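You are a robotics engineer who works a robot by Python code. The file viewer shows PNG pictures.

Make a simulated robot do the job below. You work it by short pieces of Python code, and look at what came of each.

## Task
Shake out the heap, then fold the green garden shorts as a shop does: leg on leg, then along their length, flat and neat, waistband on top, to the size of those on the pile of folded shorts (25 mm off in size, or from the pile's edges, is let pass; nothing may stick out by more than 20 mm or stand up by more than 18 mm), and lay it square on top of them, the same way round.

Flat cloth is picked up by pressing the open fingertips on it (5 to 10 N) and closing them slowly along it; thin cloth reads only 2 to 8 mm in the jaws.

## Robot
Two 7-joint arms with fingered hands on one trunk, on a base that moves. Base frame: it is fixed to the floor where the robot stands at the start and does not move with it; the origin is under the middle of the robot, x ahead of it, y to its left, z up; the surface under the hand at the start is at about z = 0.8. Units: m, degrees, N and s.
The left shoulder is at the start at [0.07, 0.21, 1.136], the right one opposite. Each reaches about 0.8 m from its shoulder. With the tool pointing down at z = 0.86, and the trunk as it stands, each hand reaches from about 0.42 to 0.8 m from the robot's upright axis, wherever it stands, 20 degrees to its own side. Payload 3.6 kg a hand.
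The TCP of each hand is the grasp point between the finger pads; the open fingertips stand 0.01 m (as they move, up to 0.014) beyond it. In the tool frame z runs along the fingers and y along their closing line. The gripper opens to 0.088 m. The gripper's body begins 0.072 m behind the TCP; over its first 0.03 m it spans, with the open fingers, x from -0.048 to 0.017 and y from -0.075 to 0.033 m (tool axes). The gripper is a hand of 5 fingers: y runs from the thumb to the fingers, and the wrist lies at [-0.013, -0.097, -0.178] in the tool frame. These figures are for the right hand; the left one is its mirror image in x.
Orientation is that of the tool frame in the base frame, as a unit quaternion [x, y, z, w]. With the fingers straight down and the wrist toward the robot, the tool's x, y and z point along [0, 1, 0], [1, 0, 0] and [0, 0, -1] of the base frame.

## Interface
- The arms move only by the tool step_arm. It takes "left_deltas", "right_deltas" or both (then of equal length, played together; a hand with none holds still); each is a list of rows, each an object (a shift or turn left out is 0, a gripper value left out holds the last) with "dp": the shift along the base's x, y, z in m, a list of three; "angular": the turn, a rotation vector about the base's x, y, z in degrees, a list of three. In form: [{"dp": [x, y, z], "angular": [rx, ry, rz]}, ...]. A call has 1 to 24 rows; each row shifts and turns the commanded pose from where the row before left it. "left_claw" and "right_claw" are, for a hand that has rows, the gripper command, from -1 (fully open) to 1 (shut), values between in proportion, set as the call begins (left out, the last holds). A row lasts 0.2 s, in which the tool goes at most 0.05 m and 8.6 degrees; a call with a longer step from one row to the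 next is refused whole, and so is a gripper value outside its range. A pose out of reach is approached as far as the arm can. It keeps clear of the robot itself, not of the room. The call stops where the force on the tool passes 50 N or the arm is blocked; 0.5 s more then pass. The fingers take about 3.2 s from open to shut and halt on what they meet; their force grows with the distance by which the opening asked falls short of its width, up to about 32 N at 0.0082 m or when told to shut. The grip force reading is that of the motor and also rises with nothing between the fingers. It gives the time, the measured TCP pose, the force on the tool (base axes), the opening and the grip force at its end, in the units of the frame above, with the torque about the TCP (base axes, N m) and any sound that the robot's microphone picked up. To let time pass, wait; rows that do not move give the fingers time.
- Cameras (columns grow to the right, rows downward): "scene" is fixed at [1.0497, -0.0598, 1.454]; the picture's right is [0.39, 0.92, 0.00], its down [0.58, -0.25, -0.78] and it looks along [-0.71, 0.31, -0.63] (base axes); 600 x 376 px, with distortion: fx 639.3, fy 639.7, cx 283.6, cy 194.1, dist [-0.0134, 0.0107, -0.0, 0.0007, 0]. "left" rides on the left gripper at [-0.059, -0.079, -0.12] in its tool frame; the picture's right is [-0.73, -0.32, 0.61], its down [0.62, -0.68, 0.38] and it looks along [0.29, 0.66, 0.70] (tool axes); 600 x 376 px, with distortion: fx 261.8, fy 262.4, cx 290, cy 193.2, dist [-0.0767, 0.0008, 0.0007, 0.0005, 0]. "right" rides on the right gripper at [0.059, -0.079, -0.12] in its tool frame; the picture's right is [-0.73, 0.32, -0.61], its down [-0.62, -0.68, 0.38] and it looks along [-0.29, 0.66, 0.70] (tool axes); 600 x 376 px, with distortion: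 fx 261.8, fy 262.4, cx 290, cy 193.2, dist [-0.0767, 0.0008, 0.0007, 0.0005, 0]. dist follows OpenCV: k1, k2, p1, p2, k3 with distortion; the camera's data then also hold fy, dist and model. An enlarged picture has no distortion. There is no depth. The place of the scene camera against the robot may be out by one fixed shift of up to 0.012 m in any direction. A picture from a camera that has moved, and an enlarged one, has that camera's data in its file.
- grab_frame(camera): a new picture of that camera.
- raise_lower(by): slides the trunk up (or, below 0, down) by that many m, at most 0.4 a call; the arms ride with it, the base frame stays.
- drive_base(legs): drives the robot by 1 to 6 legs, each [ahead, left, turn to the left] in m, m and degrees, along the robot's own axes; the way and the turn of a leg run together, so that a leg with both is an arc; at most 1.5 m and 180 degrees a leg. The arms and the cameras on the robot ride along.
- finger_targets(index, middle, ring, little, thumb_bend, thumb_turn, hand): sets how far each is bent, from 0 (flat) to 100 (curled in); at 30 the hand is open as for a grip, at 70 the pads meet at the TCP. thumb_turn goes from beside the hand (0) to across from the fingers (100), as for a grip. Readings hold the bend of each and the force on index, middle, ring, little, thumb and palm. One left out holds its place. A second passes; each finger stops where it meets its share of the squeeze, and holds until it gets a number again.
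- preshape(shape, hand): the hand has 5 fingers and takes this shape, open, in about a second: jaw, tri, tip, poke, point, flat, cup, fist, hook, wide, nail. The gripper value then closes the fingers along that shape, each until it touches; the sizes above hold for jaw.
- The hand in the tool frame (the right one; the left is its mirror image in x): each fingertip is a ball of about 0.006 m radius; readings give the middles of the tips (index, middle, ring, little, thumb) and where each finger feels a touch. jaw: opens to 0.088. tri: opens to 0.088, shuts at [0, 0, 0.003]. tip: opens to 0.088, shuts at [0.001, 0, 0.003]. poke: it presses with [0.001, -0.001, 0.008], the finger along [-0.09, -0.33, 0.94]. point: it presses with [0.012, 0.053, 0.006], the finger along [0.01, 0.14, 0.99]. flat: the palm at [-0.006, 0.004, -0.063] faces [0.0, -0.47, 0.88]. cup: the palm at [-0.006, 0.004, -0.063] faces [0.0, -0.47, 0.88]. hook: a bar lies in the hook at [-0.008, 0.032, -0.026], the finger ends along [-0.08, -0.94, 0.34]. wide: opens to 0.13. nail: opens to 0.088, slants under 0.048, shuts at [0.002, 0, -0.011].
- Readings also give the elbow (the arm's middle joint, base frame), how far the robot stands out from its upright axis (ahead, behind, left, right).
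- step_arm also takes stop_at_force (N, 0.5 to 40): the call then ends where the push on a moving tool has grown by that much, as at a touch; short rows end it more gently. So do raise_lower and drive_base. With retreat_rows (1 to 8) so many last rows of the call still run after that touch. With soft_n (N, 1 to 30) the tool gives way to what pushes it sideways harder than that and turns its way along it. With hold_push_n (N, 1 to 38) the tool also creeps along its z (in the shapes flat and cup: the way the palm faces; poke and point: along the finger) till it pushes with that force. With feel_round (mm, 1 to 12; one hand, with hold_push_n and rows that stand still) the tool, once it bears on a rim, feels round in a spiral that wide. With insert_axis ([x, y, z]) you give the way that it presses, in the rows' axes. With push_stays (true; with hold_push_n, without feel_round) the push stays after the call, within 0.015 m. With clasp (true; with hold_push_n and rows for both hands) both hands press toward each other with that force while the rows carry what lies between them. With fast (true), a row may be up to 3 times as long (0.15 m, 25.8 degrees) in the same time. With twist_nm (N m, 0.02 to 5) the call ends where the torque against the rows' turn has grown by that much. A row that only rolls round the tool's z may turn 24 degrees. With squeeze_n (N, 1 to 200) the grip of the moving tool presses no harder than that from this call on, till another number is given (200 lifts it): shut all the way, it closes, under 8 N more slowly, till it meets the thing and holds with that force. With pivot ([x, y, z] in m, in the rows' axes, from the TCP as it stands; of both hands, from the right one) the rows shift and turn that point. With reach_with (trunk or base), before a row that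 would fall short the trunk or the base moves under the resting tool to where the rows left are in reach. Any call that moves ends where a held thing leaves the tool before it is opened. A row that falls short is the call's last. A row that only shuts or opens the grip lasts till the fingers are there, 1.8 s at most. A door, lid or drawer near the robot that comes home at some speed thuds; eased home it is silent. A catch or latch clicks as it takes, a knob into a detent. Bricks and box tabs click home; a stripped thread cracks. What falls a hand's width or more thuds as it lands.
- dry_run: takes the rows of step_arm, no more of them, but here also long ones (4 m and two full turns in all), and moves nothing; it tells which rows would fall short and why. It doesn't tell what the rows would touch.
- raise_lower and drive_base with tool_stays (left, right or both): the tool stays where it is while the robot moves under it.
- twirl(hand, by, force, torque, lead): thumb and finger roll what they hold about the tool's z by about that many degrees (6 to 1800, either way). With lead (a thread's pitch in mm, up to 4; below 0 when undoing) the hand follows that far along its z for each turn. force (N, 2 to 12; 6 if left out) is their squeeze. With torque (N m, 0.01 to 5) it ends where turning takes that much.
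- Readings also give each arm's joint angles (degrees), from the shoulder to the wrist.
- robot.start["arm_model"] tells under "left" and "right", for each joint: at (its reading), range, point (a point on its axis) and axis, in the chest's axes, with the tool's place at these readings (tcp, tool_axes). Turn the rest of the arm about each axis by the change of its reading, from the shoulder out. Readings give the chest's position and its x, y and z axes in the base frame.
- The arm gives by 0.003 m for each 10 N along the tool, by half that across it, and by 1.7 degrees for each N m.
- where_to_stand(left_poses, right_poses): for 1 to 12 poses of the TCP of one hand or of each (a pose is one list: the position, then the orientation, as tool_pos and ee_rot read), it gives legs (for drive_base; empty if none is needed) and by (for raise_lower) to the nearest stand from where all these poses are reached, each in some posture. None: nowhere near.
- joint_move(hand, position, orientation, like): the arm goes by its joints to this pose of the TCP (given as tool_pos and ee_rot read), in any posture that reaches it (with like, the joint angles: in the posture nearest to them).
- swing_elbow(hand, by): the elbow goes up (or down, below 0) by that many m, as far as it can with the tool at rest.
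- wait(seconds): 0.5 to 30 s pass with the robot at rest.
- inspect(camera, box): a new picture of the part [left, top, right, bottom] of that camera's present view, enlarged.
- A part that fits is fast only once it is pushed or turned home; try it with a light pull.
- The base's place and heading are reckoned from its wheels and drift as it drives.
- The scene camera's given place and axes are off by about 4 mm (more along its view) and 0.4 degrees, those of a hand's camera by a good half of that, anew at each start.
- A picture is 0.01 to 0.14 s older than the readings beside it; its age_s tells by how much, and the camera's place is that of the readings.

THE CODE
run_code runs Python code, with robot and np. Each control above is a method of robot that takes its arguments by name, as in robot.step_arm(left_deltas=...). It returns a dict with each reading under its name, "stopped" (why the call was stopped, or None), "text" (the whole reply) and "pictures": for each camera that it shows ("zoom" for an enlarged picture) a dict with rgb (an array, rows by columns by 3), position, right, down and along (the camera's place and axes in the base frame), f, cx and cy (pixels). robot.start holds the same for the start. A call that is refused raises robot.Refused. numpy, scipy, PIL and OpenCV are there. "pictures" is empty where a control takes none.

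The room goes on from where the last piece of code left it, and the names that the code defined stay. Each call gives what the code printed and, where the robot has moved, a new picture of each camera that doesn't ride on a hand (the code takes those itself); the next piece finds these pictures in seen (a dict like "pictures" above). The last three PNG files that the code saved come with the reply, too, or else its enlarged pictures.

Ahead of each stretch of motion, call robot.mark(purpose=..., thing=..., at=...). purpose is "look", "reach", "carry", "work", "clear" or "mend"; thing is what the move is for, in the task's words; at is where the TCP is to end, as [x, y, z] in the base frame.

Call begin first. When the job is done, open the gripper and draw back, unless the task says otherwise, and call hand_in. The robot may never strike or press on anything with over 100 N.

Request:
begin()

```text
The code runs in /workdir/runs/start0.
t: 0.0
left_tool_pos: [0.6071, 0.2108, 1.0875]
left_ee_rot: [0.707, 0.707, 0.0, 0.0]
left_contact_force: [0.0, 0.0, 0.0]
left_moment: [0.0, 0.0, 0.0]
left_width: 0.0877
left_gripper_force: 0.0
left_shape: jaw
left_bend: [30.0, 30.0, 30.0, 30.0, 30.0, 97.0]
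left_finger forces: [0.0, 0.0, 0.1, 0.1, 0.0, 0.0]
left_fingertips: [[-0.0053, 0.0494, 0.003], [0.0086, 0.0497, 0.0029], [0.0227, 0.0497, -0.0002], [0.0357, 0.0484, -0.0159], [-0.0003, -0.0493, 0.0016]]
left_joint angles: [117.8, 45.4, -105.8, 92.5, 81.9, -68.0, 49.6]
left_elbow: [0.282, 0.409, 1.239]
right_tool_pos: [0.5565, -0.115, 1.088]
right_ee_rot: [0.708, 0.706, -0.001, -0.001]
right_contact_force: [0.0, 0.0, 0.0]
right_moment: [0.0, 0.0, 0.0]
right_width: 0.0877
right_gripper_force: 0.1
right_shape: jaw
right_bend: [30.0, 30.0, 30.0, 30.0, 30.0, 97.0]
right_finger forces: [0.0, 0.0, 0.0, 0.0, 0.0, 0.1]
right_fingertips: [[0.0045, 0.05, 0.002], [-0.01, 0.0498, 0.0032], [-0.0228, 0.0501, -0.0007], [-0.0359, 0.0481, -0.016], [-0.0003, -0.0491, 0.0008]]
right_joint angles: [126.5, 35.8, -112.9, 103.5, -96.1, 67.6, -110.9]
right_elbow: [0.289, -0.368, 1.284]
trunk travel left (down, up): [-0.672, 0.268]
robot x, y, heading: [0.002, 0.0016, 0.1]
stands out: [0.67, 0.27, 0.48, 0.44]
chest position: [0.0036, 0.0004, 1.1359]
chest axes: [[1.0, 0.0, -0.0031], [0.0, 1.0, -0.0003], [0.0031, 0.0003, 1.0]]
at 0 s; pictures: scene
```

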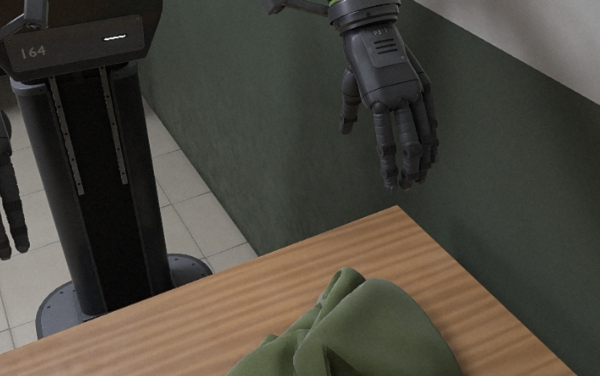

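```python
from PIL import Image
import json
print(robot.start.keys())
print(robot.start["arm_model"])
P={}
for c in ["scene","left","right"]:
    r=robot.grab_frame(camera=c)
    p=r["pictures"][c]; P[c]=p
    print(c,{k:v for k,v in p.items() if k!="rgb"})
    Image.fromarray(p["rgb"]).resize((1200,752),Image.LANCZOS).save(f"{c}.png")
```

```text
dict_keys(['stopped', 'text', 't', 'left_tool_pos', 'left_ee_rot', 'left_contact_force', 'left_moment', 'left_width', 'left_gripper_force', 'left_shape', 'left_bend', 'left_finger forces', 'left_fingertips', 'left_joint angles', 'left_elbow', 'right_tool_pos', 'right_ee_rot', 'right_contact_force', 'right_moment', 'right_width', 'right_gripper_force', 'right_shape', 'right_bend', 'right_finger forces', 'right_fingertips', 'right_joint angles', 'right_elbow', 'trunk travel left (down, up)', 'robot x, y, heading', 'stands out', 'chest position', 'chest axes', 'pictures', 'arm_model'])
{'left': {'at': [117.77, 45.37, -105.76, 92.48, 81.89, -68.03, 49.65], 'range': [[-66.0, 170.0], [-23.0, 147.0], [-147.0, 147.0], [2.0, 144.0], [-164.0, 164.0], [-81.0, 81.0], [-172.0, 172.0]], 'point': [[0.0664, 0.142, 0.0004], [0.0664, 0.2099, 0.0004], [0.1235, 0.2754, 0.0308], [0.2781, 0.4085, 0.1039], [0.3628, 0.3625, 0.1198], [0.5023, 0.2227, 0.1329], [0.5357, 0.2227, 0.0892]], 'axis': [[0.0, -1.0, -0.0003], [-0.4687, -0.0003, 0.8833], [-0.6206, -0.7115, -0.3295], [0.2803, 0.1912, -0.9407], [-0.7048, 0.7063, -0.0665], [-0.6056, -0.6478, -0.4621], [-0.6063, -0.0004, 0.7952]], 'slides': [False, False, False, False, False, False, False], 'tcp': [0.6002, 0.2101, -0.0444], 'tool_axes': [[-0.0006, 1.0, 0.0], [1.0, 0.0006, 0.0056], [0.0056, 0.0001, -1.0]]}, 'right': {'at': [126.52, 35.78, -112.87, 103.49, -96.12, 67.61, -110.91], 'range': [[-66.0, 170.0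], [-23.0, 147.0], [-147.0, 147.0], [2.0, 144.0], [-164.0, 164.0], [-81.0, 81.0], [-172.0, 172.0]], 'point': [[0.0664, -0.1427, 0.0003], [0.0664, -0.2107, 0.0003], [0.1263, -0.2645, 0.0449], [0.2853, -0.3683, 0.1492], [0.3543, -0.2994, 0.1535], [0.4521, -0.1284, 0.1331], [0.4854, -0.1284, 0.0893]], 'axis': [[0.0, -1.0, -0.0003], [0.5976, 0.0003, -0.8018], [0.6505, -0.5849, 0.4846], [-0.3684, 0.315, 0.8747], [0.4942, 0.8633, -0.1027], [-0.7437, 0.3585, -0.5643], [0.6045, 0.0003, -0.7966]], 'slides': [False, False, False, False, False, False, False], 'tcp': [0.5496, -0.1157, -0.0444], 'tool_axes': [[0.0012, 1.0, 0.0013], [1.0, -0.0012, 0.0034], [0.0034, 0.0013, -1.0]]}}
scene {'position': array([ 1.0497, -0.0598,  1.454 ]), 'right': array([0.3936, 0.9193, 0.    ]), 'down': array([ 0.5803, -0.2485, -0.7755]), 'along': array([-0.7129,  0.3053, -0.6313]), 'f': 639.3, 'cx': 283.6, 'cy': 194.1, 'fy': 639.7, 'dist': array([-0.0134,  0.0107, -0.    ,  0.0007,  0.    ]), 'model': 'radial', 'age_s': 0.06}
left {'position': array([0.5282, 0.1526, 1.2085]), 'right': array([-0.3225, -0.7274, -0.6057]), 'down': array([-0.6822,  0.6222, -0.384 ]), 'along': array([ 0.6563,  0.2893, -0.6969]), 'f': 261.8, 'cx': 290.0, 'cy': 193.2, 'fy': 262.4, 'dist': array([-0.0767,  0.0008,  0.0007,  0.0005,  0.    ]), 'model': 'radial', 'age_s': 0.035}
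right {'position': array([ 0.4769, -0.0558,  1.2089]), 'right': array([ 0.3239, -0.7261,  0.6065]), 'down': array([-0.6829, -0.6231, -0.3813]), 'along': array([ 0.6547, -0.2907, -0.6977]), 'f': 261.8, 'cx': 290.0, 'cy': 193.2, 'fy': 262.4, 'dist': array([-0.0767,  0.0008,  0.0007,  0.0005,  0.    ]), 'model': 'radial', 'age_s': 0.05}
at 0 s; pictures: scene.png, left.png, right.png
```

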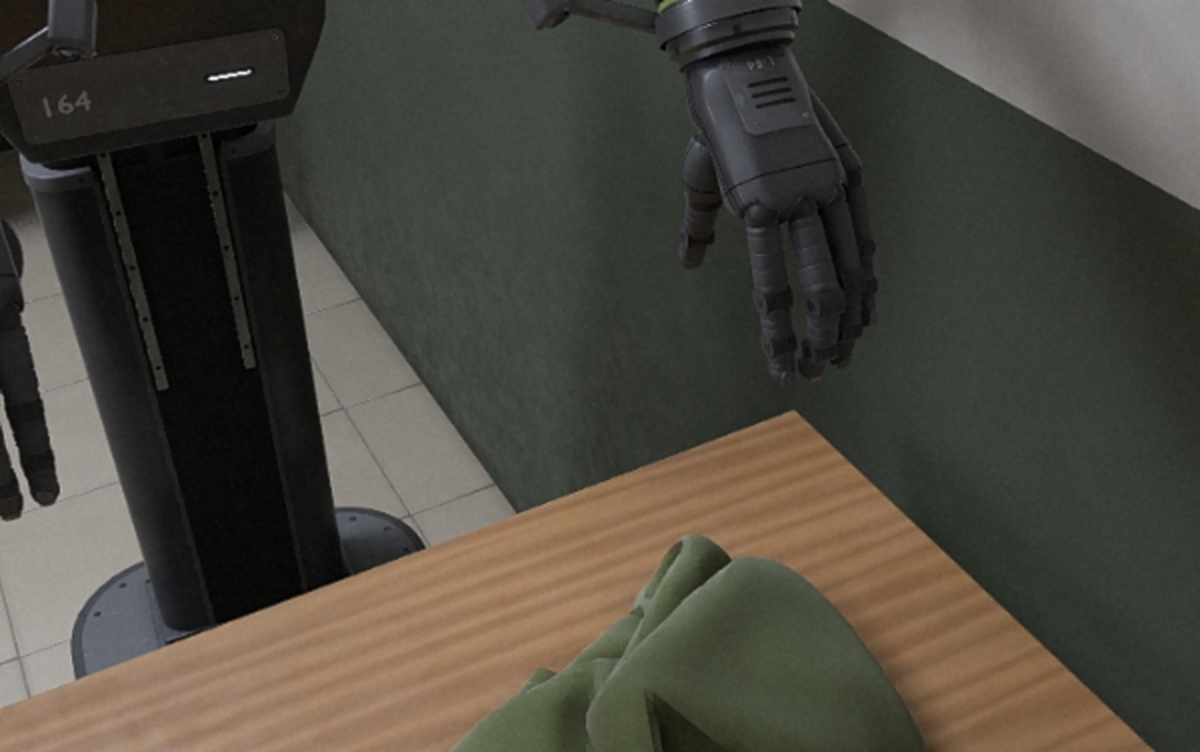

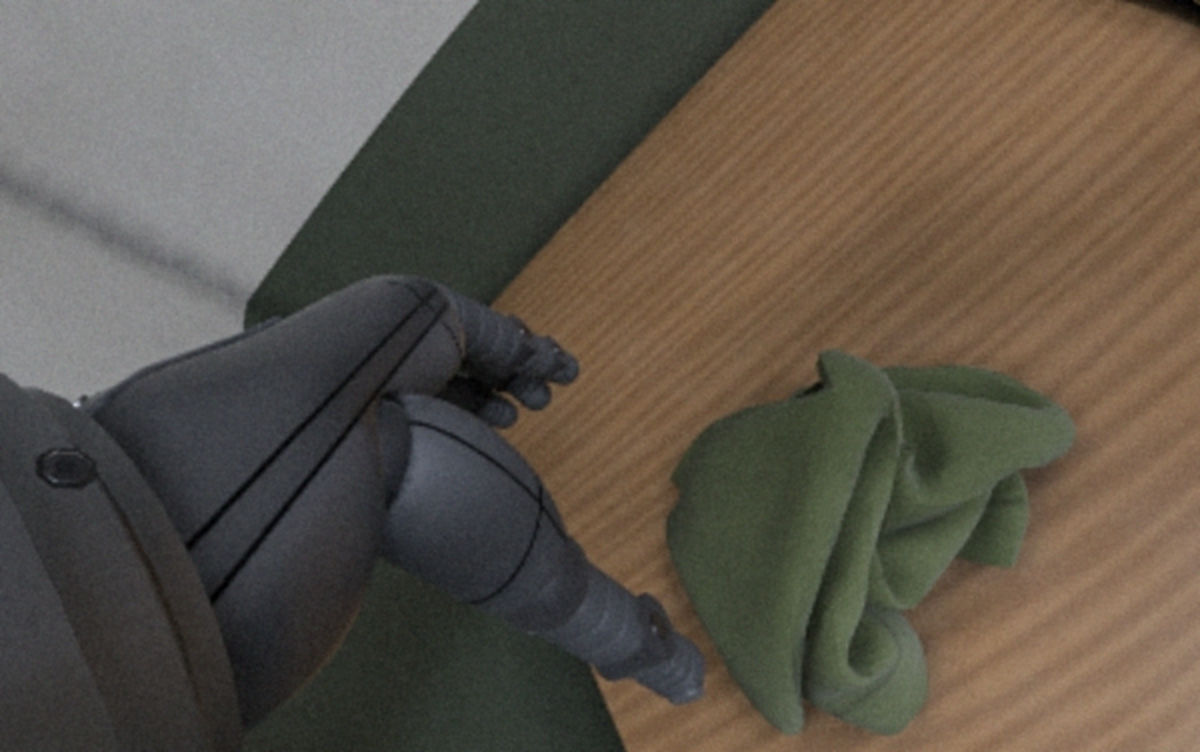

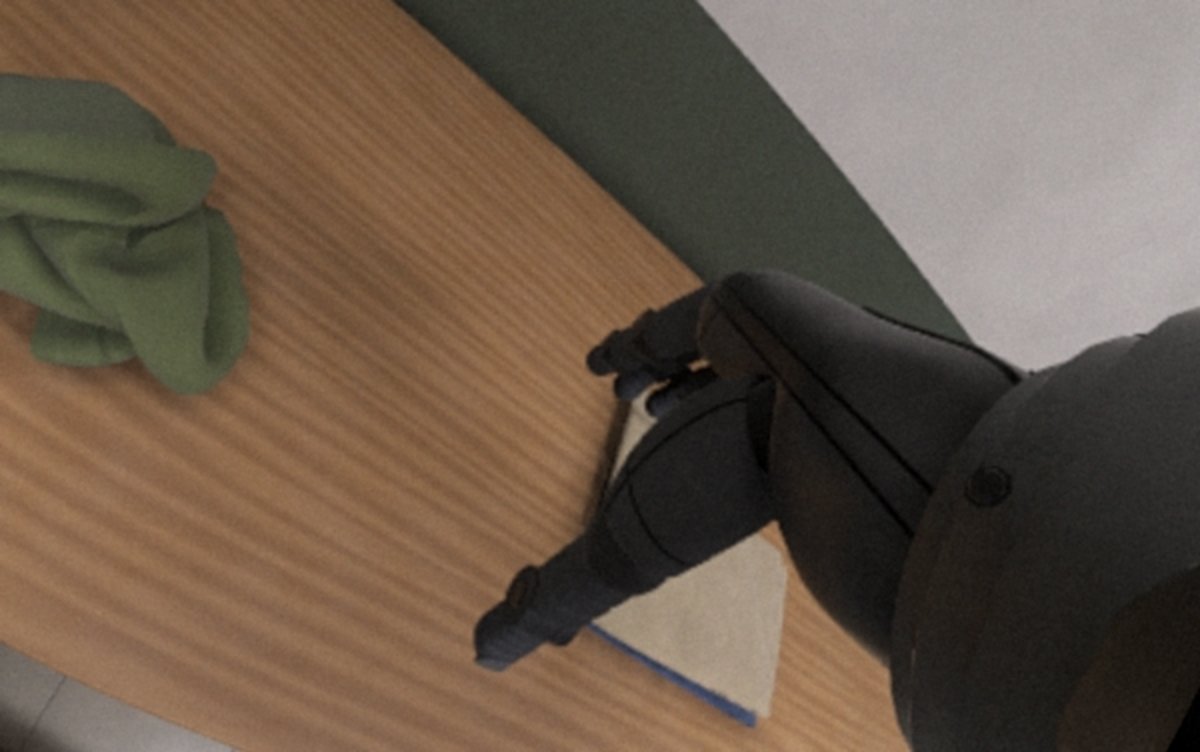

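```python
import cv2
from PIL import ImageDraw
from scipy.spatial.transform import Rotation as Rot
def proj(p,X):
    X=np.asarray(X,float); d=X-p["position"]
    x=d@p["right"]; y=d@p["down"]; z=d@p["along"]
    zz=np.where(z>1e-3,z,np.nan)
    a=x/zz;b=y/zz
    k=p.get("dist",np.zeros(5))
    if k is None: k=np.zeros(5)
    r2=a*a+b*b
    s=1+k[0]*r2+k[1]*r2**2+k[4]*r2**3
    a2=a*s+2*k[2]*a*b+k[3]*(r2+2*a*a); b2=b*s+k[2]*(r2+2*b*b)+2*k[3]*a*b
    a2=np.where(r2<3.2,a2,np.nan)
    return np.stack([p["cx"]+p["f"]*a2,p["cy"]+p.get("fy",p["f"])*b2],-1)
def ray(p,u,v):
    K=np.array([[p["f"],0,p["cx"]],[0,p.get("fy",p["f"]),p["cy"]],[0,0,1]])
    k=p.get("dist",None)
    k=np.zeros(5) if k is None else np.array(k,float)
    n=cv2.undistortPointsIter(np.array([[[u,v]]],float),K,k,None,None,(cv2.TERM_CRITERIA_COUNT|cv2.TERM_CRITERIA_EPS,100,1e-9))[0,0]
    d=n[0]*p["right"]+n[1]*p["down"]+p["along"]
    return d/np.linalg.norm(d)
def onz(p,u,v,z=0.8):
    d=ray(p,u,v); t=(z-p["position"][2])/d[2]
    return p["position"]+t*d
def tri(obs):
    A=np.zeros((3,3));b=np.zeros(3)
    for p,u,v in obs:
        d=ray(p,u,v);M=np.eye(3)-np.outer(d,d);A+=M;b+=M@p["position"]
    X=np.linalg.solve(A,b)
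    return X,[np.round(proj(p,X)-[u,v],1) for p,u,v in obs]
def ortho(p,z=0.8,xr=(0.25,1.15),yr=(-0.8,0.7),res=0.00125,grid=0.1,gain=1.0):
    xs=np.arange(xr[1],xr[0],-res); ys=np.arange(yr[1],yr[0],-res)
    Y,X=np.meshgrid(ys,xs)
    uv=proj(p,np.stack([X,Y,np.full_like(X,z)],-1))
    uv=np.nan_to_num(uv,nan=-10).astype(np.float32)
    im=cv2.remap(np.ascontiguousarray(p["rgb"]),uv[...,0],uv[...,1],cv2.INTER_CUBIC)
    im=np.clip(im.astype(float)*gain,0,255).astype(np.uint8)
    I=Image.fromarray(im);D=ImageDraw.Draw(I,"RGBA")
    if grid:
        for x in np.arange(np.ceil(xr[0]/grid)*grid,xr[1],grid):
            v=(xr[1]-x)/res; D.line([(0,v),(I.width,v)],fill=(255,255,255,70)); D.text((2,v-11),f"{x:.2f}",fill=(255,255,0,255))
        for y in np.arange(np.ceil(yr[0]/grid)*grid,yr[1],grid):
            u=(yr[1]-y)/res; D.line([(u,0),(u,I.height)],fill=(255,255,255,70)); D.text((u+2,2),f"{y:.2f}",fill=(255,255,0,255))
    return I
for c in P: ortho(P[c],gain=1.2).save(f"o_{c}.png")
```

```text
at 0 s; pictures: o_scene.png, o_left.png, o_right.png
```

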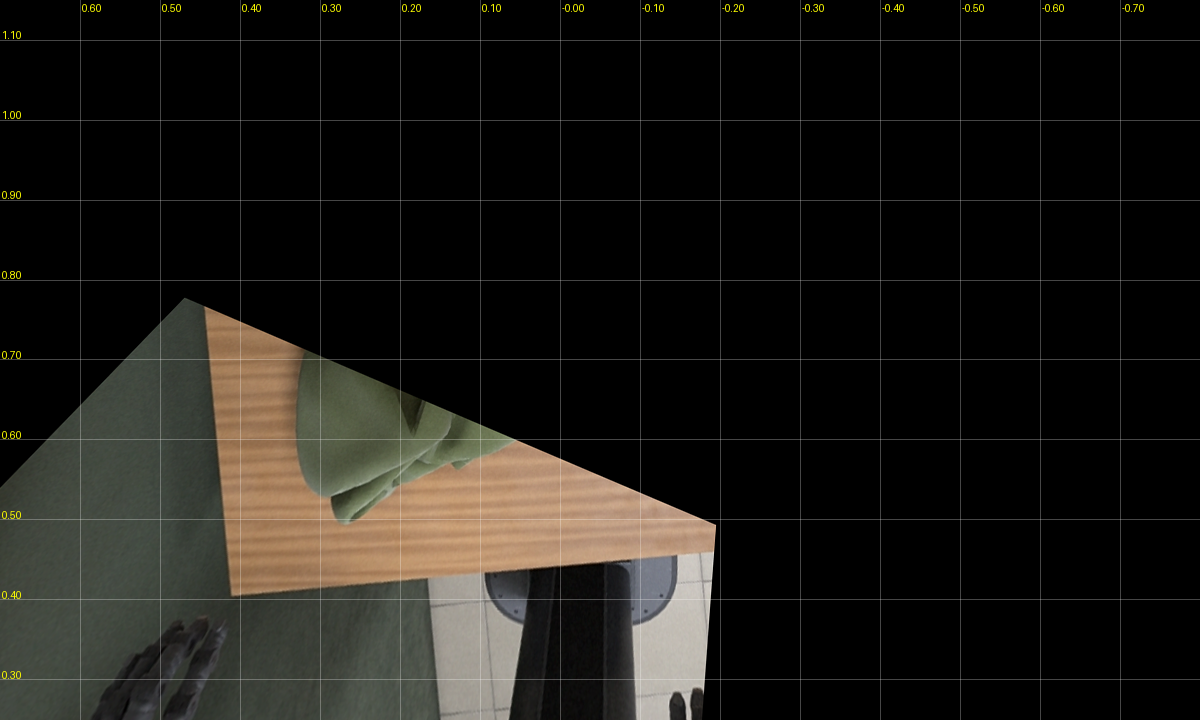

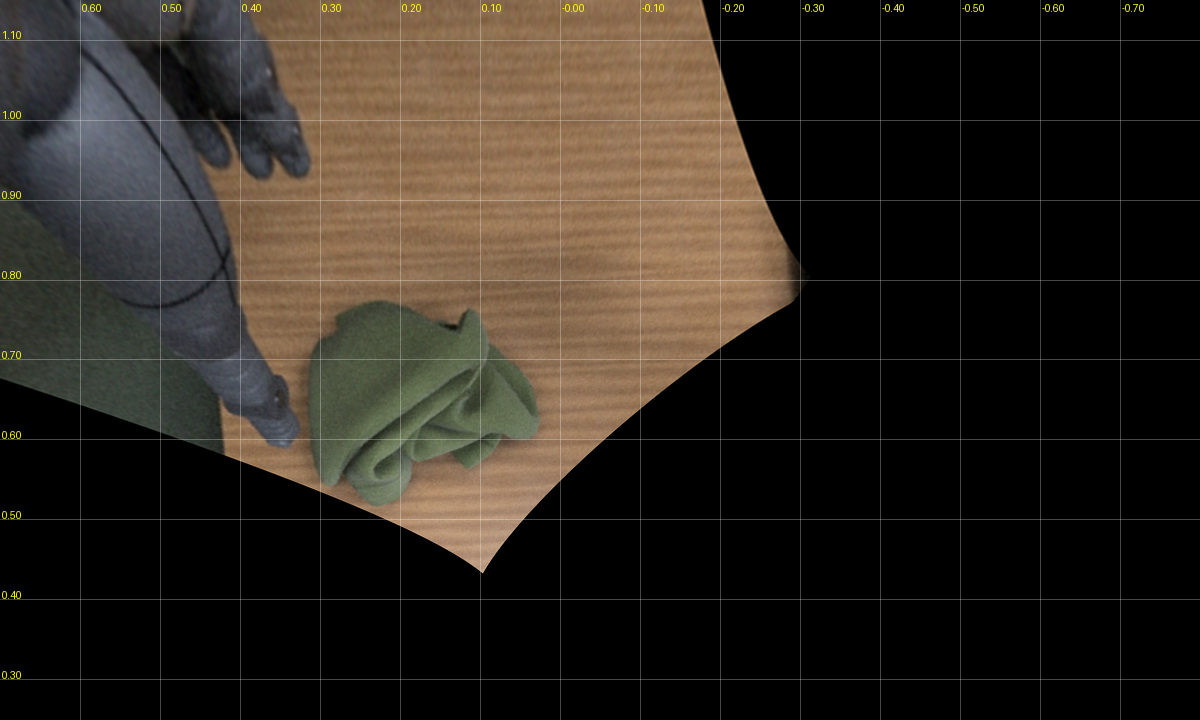

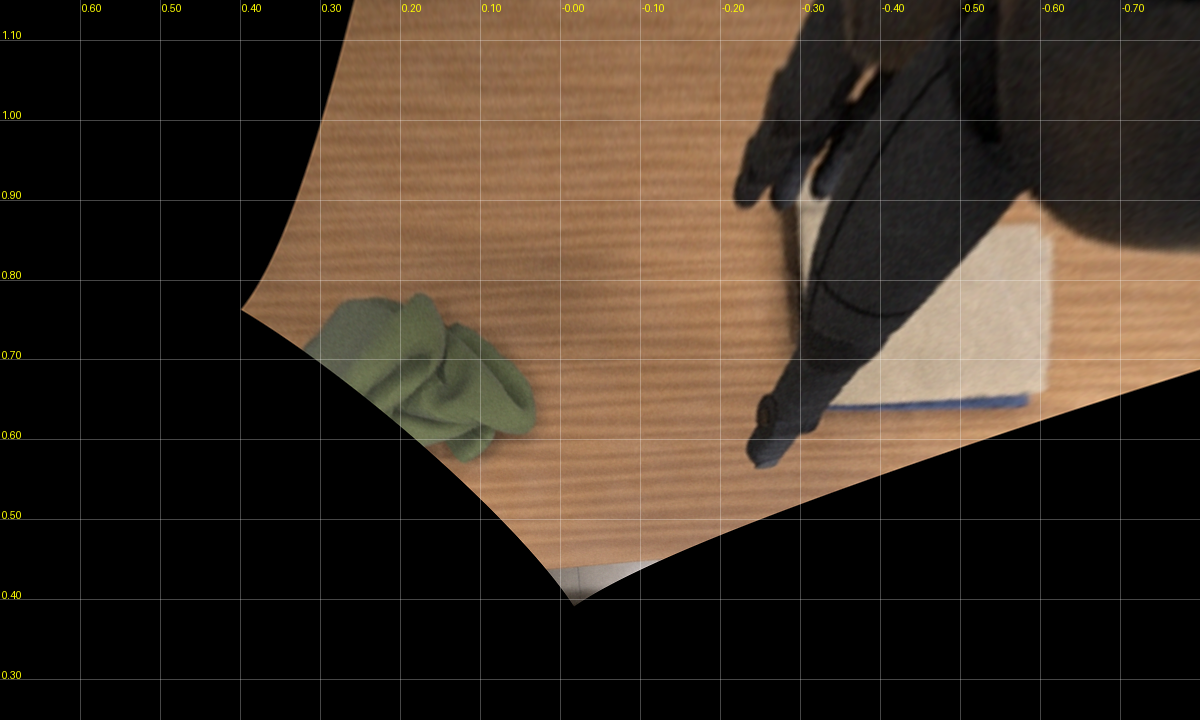

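```python
def zoom(cam,box,name,gain=1.5,size=None):
    r=robot.inspect(camera=cam,box=box); p=r["pictures"]["zoom"]
    im=np.clip(p["rgb"].astype(float)*gain,0,255).astype(np.uint8)
    I=Image.fromarray(im)
    if size: I=I.resize((int(I.width*size),int(I.height*size)),Image.LANCZOS)
    I.save(name); print(name,p["rgb"].shape)
    return p
Z1=zoom("left",[310,160,560,376],"z1.png",1.7,2)
Z2=zoom("right",[0,20,190,220],"z2.png",1.7,2)
Z3=zoom("scene",[210,250,480,376],"z3.png",1.5,2)
```

```text
z1.png (377, 600, 3)
z2.png (377, 600, 3)
z3.png (377, 600, 3)
at 0 s; pictures: z1.png, z2.png, z3.png
```

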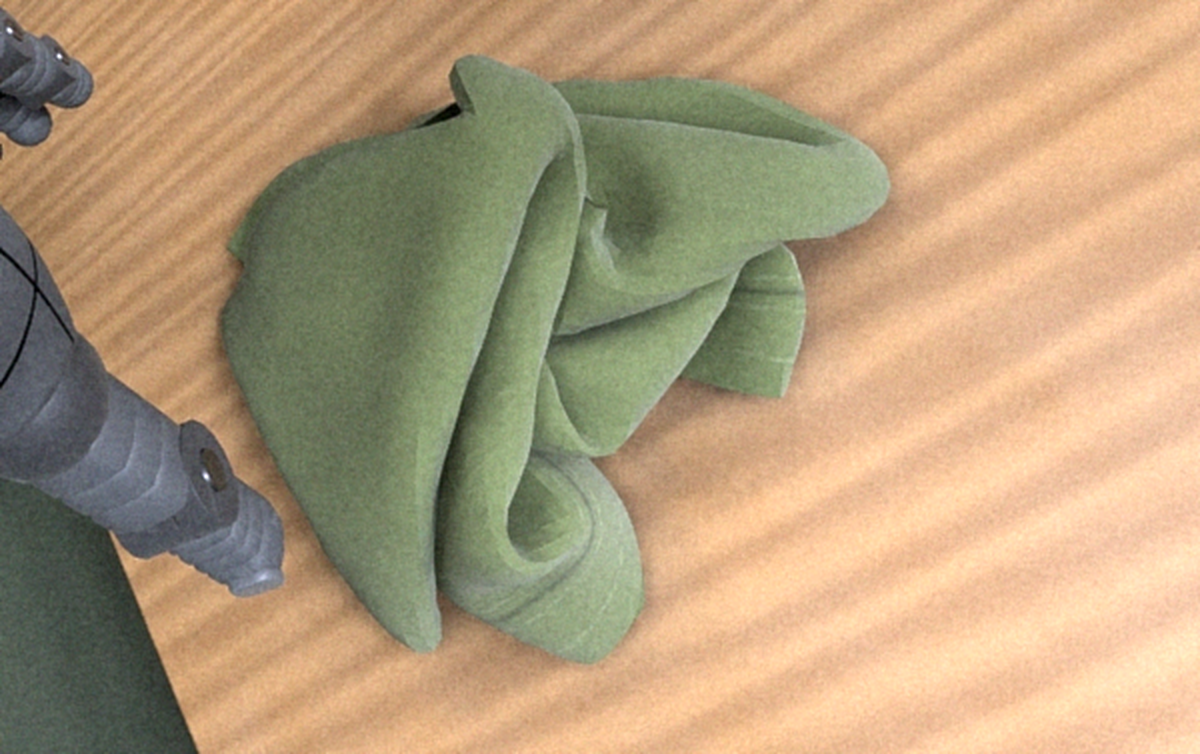

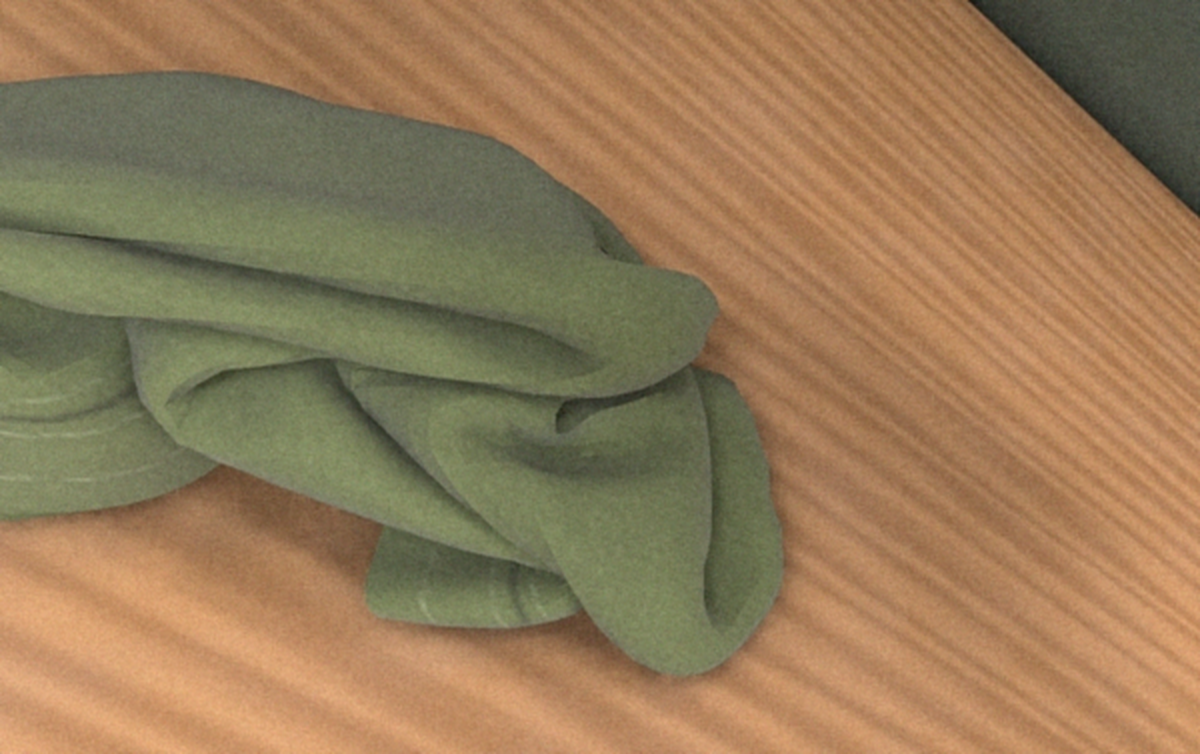

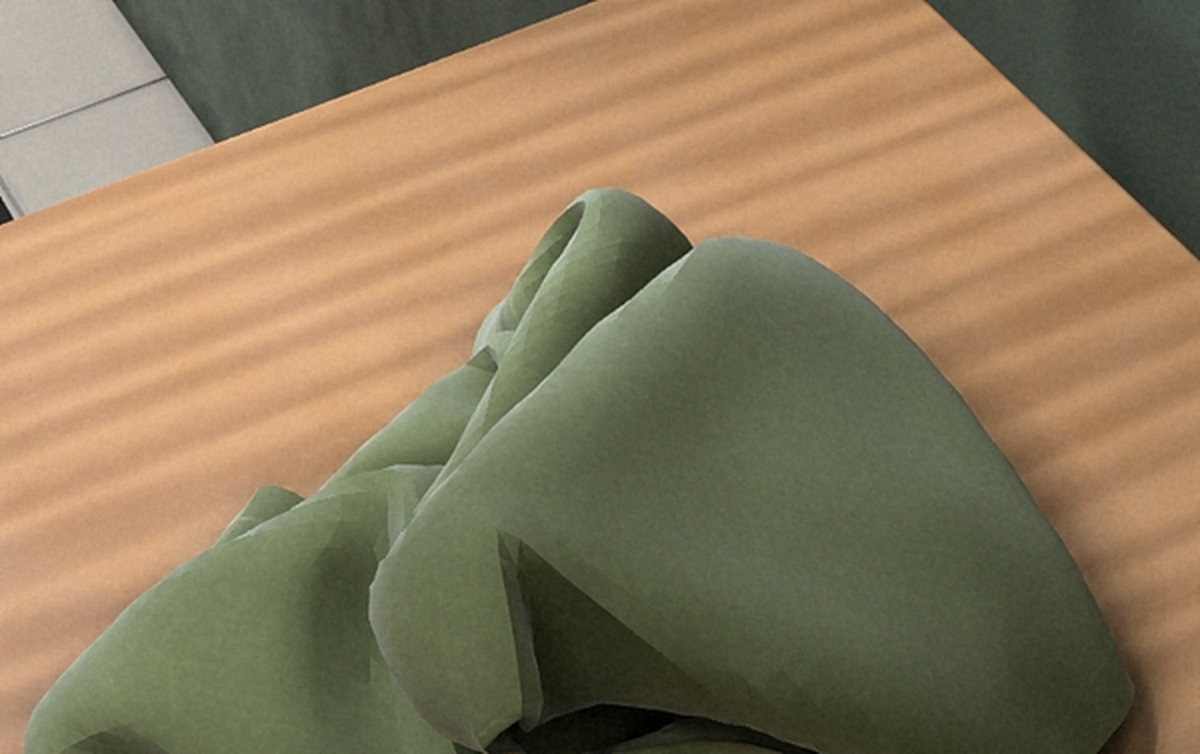

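```python
Z4=zoom("left",[440,225,540,290],"z1.png",1.7,2)
Z5=zoom("left",[385,285,495,376],"z2.png",1.7,2)
Z6=zoom("right",[260,180,420,376],"z3.png",1.5,2)
```

```text
z1.png (377, 600, 3)
z2.png (377, 600, 3)
z3.png (377, 600, 3)
at 0 s; pictures: z1.png, z2.png, z3.png
```

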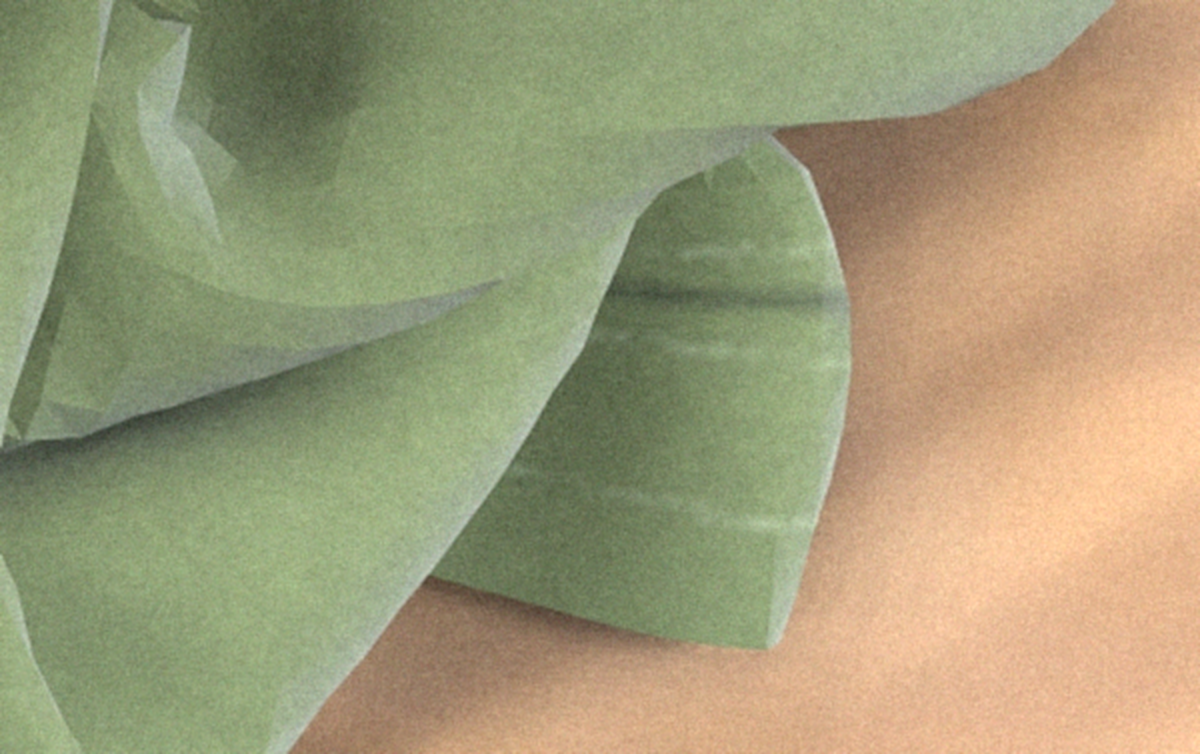

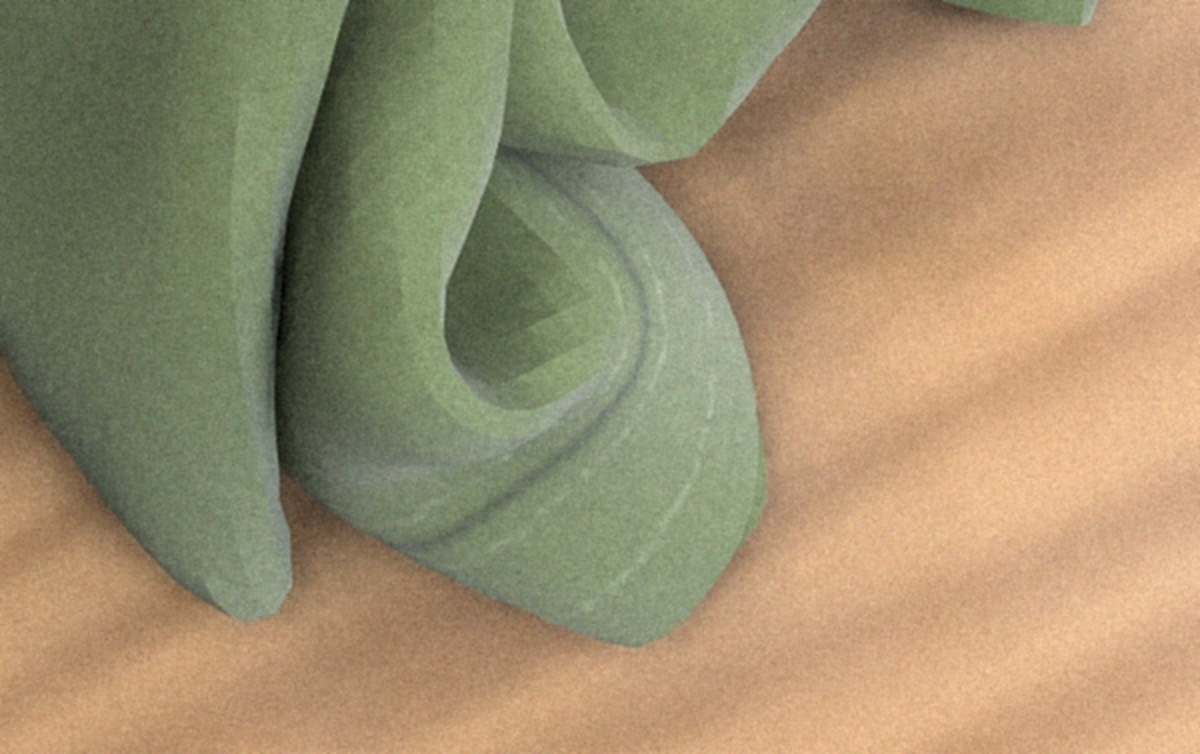

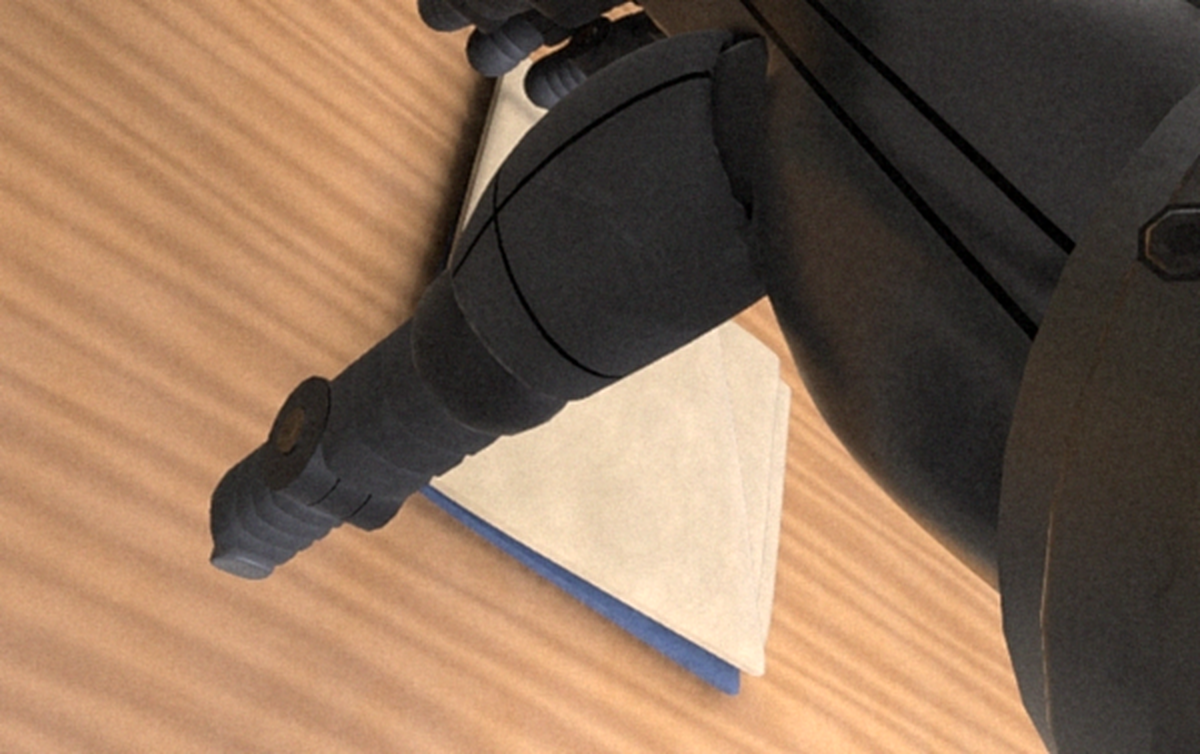

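```python
def stretch(I,lo=1,hi=99):
    a=np.asarray(I).astype(float); l,h=np.percentile(a,[lo,hi]); return Image.fromarray(np.clip((a-l)/(h-l)*255,0,255).astype(np.uint8))
Z7=zoom("right",[335,255,405,330],"z1.png",1.3,2)
Z8=zoom("right",[320,310,400,370],"z2.png",1.3,2)
ortho(Z6,z=0.83,xr=(0.55,0.95),yr=(-0.7,-0.15),res=0.0005,grid=0.05,gain=1.3).save("z3.png")
```

```text
z1.png (377, 600, 3)
z2.png (377, 600, 3)
at 0 s; pictures: z1.png, z2.png, z3.png
```

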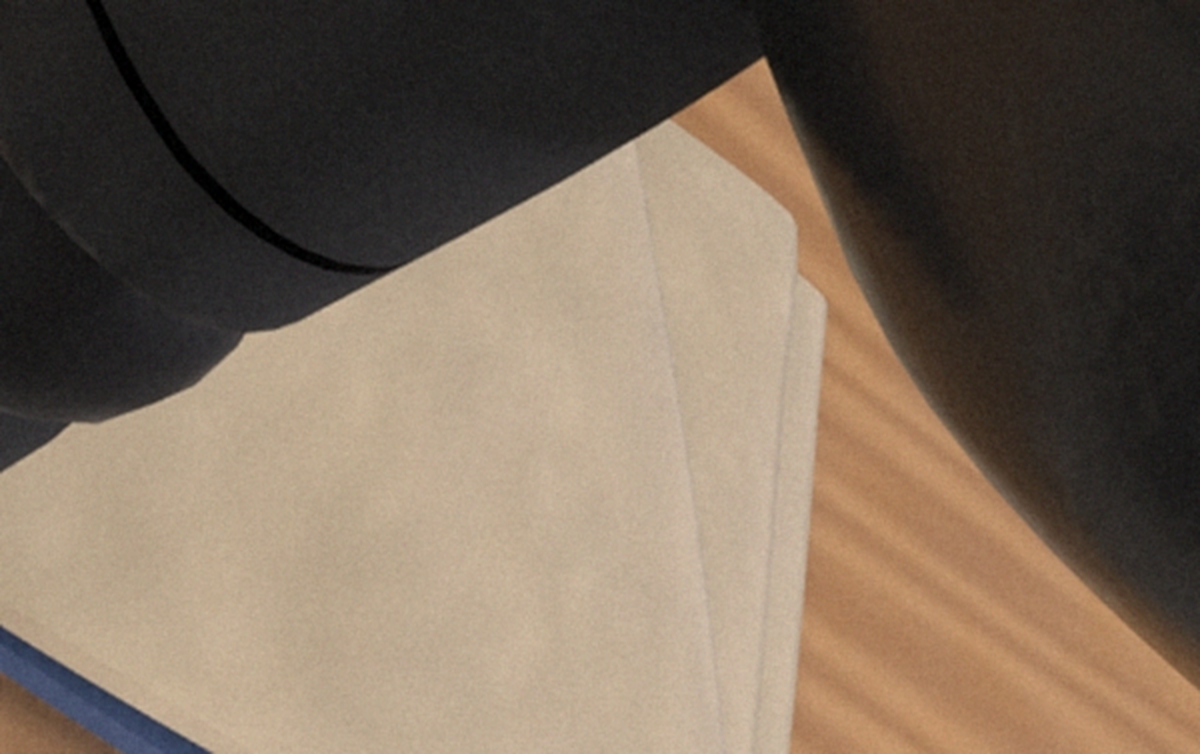

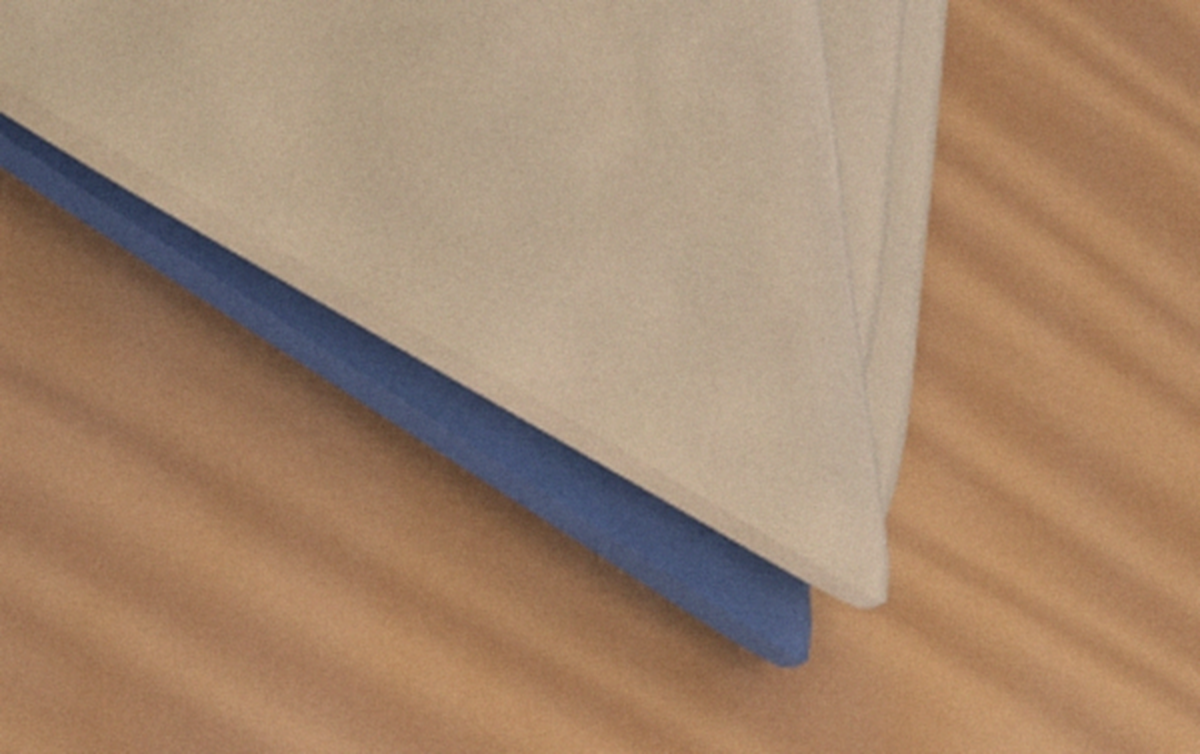

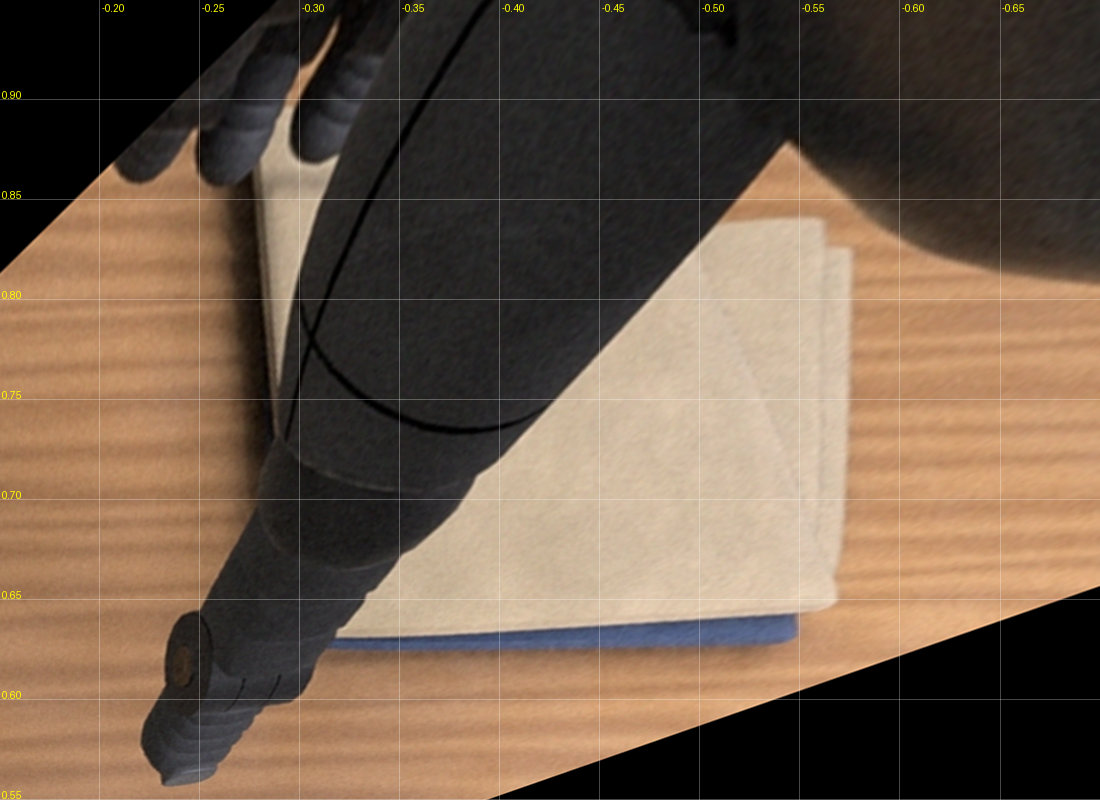

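```python
np.set_printoptions(precision=4,suppress=True)
print({k:v for k,v in Z1.items() if k!="rgb"})
# corner A
print("A",tri([(Z1,781/2,397/2),(Z2,368/2,607/2)]))
print("A seam at edge",tri([(Z1,803/2,293/2),(Z2,527/2,625/2)]))
print("nose",tri([(Z1,600/2,456/2),(Z2,182/2,443/2)]))
print("top loop",tri([(Z1,420/2,652/2),(Z3,720/2,238/2)]))
for nm,(u,v) in dict(B=(632,645),B2=(400,550),B3=(765,490),B4=(640,168),B5=(280,465),seam=(645,320)).items():
    print(nm,[onz(Z5,u/2,v/2,z) for z in (0.8,0.82,0.84)])
S=P["scene"]
print("table corner",onz(S,794/2,410/2),onz(S,0,709/2),onz(S,1158/2,751/2))
print("left cam edge",onz(P["left"],595/2,672/2),onz(P["left"],625/2,751/2))
print("far edge",onz(P["left"],495/2,302/2),onz(P["left"],775/2,1),onz(P["right"],395/2,1),onz(P["right"],702/2,283/2))
print("near edge right cam",onz(P["right"],1,642/2),onz(P["right"],235/2,750/2))
print("wall",onz(S,290/2,200/2,0),onz(S,515/2,510/2,0))
print("base",[onz(S,u/2,v/2,0.2) for u,v in [(72,650),(90,590),(380,510),(424,545)]])
```

```text
{'position': array([0.5282, 0.1526, 1.2085]), 'right': array([-0.3225, -0.7274, -0.6057]), 'down': array([-0.6822,  0.6222, -0.384 ]), 'along': array([ 0.6563,  0.2893, -0.6969]), 'f': 387.6, 'cx': 46.5, 'cy': 54.7, 'age_s': 0.035}
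A (array([0.5649, 0.1158, 0.8154]), [array([-2.8, -4.9]), array([-6.4,  2.4])])
A seam at edge (array([0.5901, 0.0836, 0.81  ]), [array([-2.3, -3.7]), array([-4.3,  2. ])])
nose (array([0.5738, 0.1789, 0.8315]), [array([-2.4, -5.4]), array([-8.8,  2.1])])
top loop (array([0.5422, 0.2882, 0.8144]), [array([-0.8,  0.1]), array([-1. ,  0.4])])
B [array([0.5173, 0.2337, 0.8   ]), array([0.5178, 0.2298, 0.82  ]), array([0.5184, 0.2258, 0.84  ])]
B2 [array([0.5415, 0.2597, 0.8   ]), array([0.5408, 0.2545, 0.82  ]), array([0.5402, 0.2493, 0.84  ])]
B3 [array([0.5278, 0.2012, 0.8   ]), array([0.5278, 0.1988, 0.82  ]), array([0.5278, 0.1964, 0.84  ])]
B4 [array([0.5744, 0.1858, 0.8   ]), array([0.5722, 0.1841, 0.82  ]), array([0.5699, 0.1825, 0.84  ])]
B5 [array([0.5603, 0.2714, 0.8   ]), array([0.5588, 0.2656, 0.82  ]), array([0.5572, 0.2598, 0.84  ])]
seam [array([0.5548, 0.2008, 0.8   ]), array([0.5535, 0.1984, 0.82  ]), array([0.5522, 0.1961, 0.84  ])]
table corner [0.4072 0.4112 0.8   ] [ 0.4624 -0.1916  0.8   ] [0.7689 0.4472 0.8   ]
left cam edge [0.6457 0.423  0.8   ] [0.5816 0.4204 0.8   ]
far edge [1.1524 0.3868 0.8   ] [ 1.2077 -0.1568  0.8   ] [1.1693 0.2479 0.8   ] [ 1.2154 -0.3434  0.8   ]
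near edge right cam [0.4388 0.0159 0.8   ] [ 0.4502 -0.1245  0.8   ]
wall [-1.4355  0.3404  0.    ] [-0.3395  0.4435  0.    ]
base [array([-0.135 , -0.2229,  0.2   ]), array([-0.2285, -0.1896,  0.2   ]), array([-0.2223,  0.2015,  0.2   ]), array([-0.1343,  0.2368,  0.2   ])]
at 0 s; pictures: none, as the robot has not moved
```

```python
Z9=zoom("scene",[290,260,390,330],"z1.png",1.5,2)
Z10=zoom("right",[0,100,90,190],"z2.png",1.7,2)
r=robot.dry_run(left_deltas=[{"dp":[-0.08,0.02,-0.27]}],right_deltas=[{"dp":[0.02,0.1,-0.27]}])
print(r["text"]); print(r.keys())
# wall top line
for h in (1.0,1.1,1.2):
    print(h,onz(S,830/2,0,h),onz(S,1199/2,208/2,h))
```

```text
z1.png (377, 600, 3)
z2.png (377, 600, 3)
every row is in reach
left fingertips at the last pose, as now bent (base frame): [[0.575, 0.226, 0.816], [0.576, 0.24, 0.815], [0.576, 0.254, 0.818], [0.574, 0.267, 0.834], [0.476, 0.23, 0.817]]
right fingertips at the last pose, as now bent (base frame): [[0.624, -0.01, 0.817], [0.625, -0.024, 0.816], [0.625, -0.038, 0.819], [0.623, -0.051, 0.835], [0.525, -0.015, 0.818]]
dict_keys(['stopped', 'text', 'every row is in reach', 'left fingertips at the last pose, as now bent (base frame)', 'right fingertips at the last pose, as now bent (base frame)', 'pictures'])
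1.0 [0.1223 0.5941 1.    ] [0.5277 0.6322 1.    ]
1.1 [0.3266 0.4501 1.1   ] [0.6427 0.4798 1.1   ]
1.2 [0.5309 0.306  1.2   ] [0.7577 0.3274 1.2   ]
at 0 s; pictures: scene, z1.png, z2.png
```

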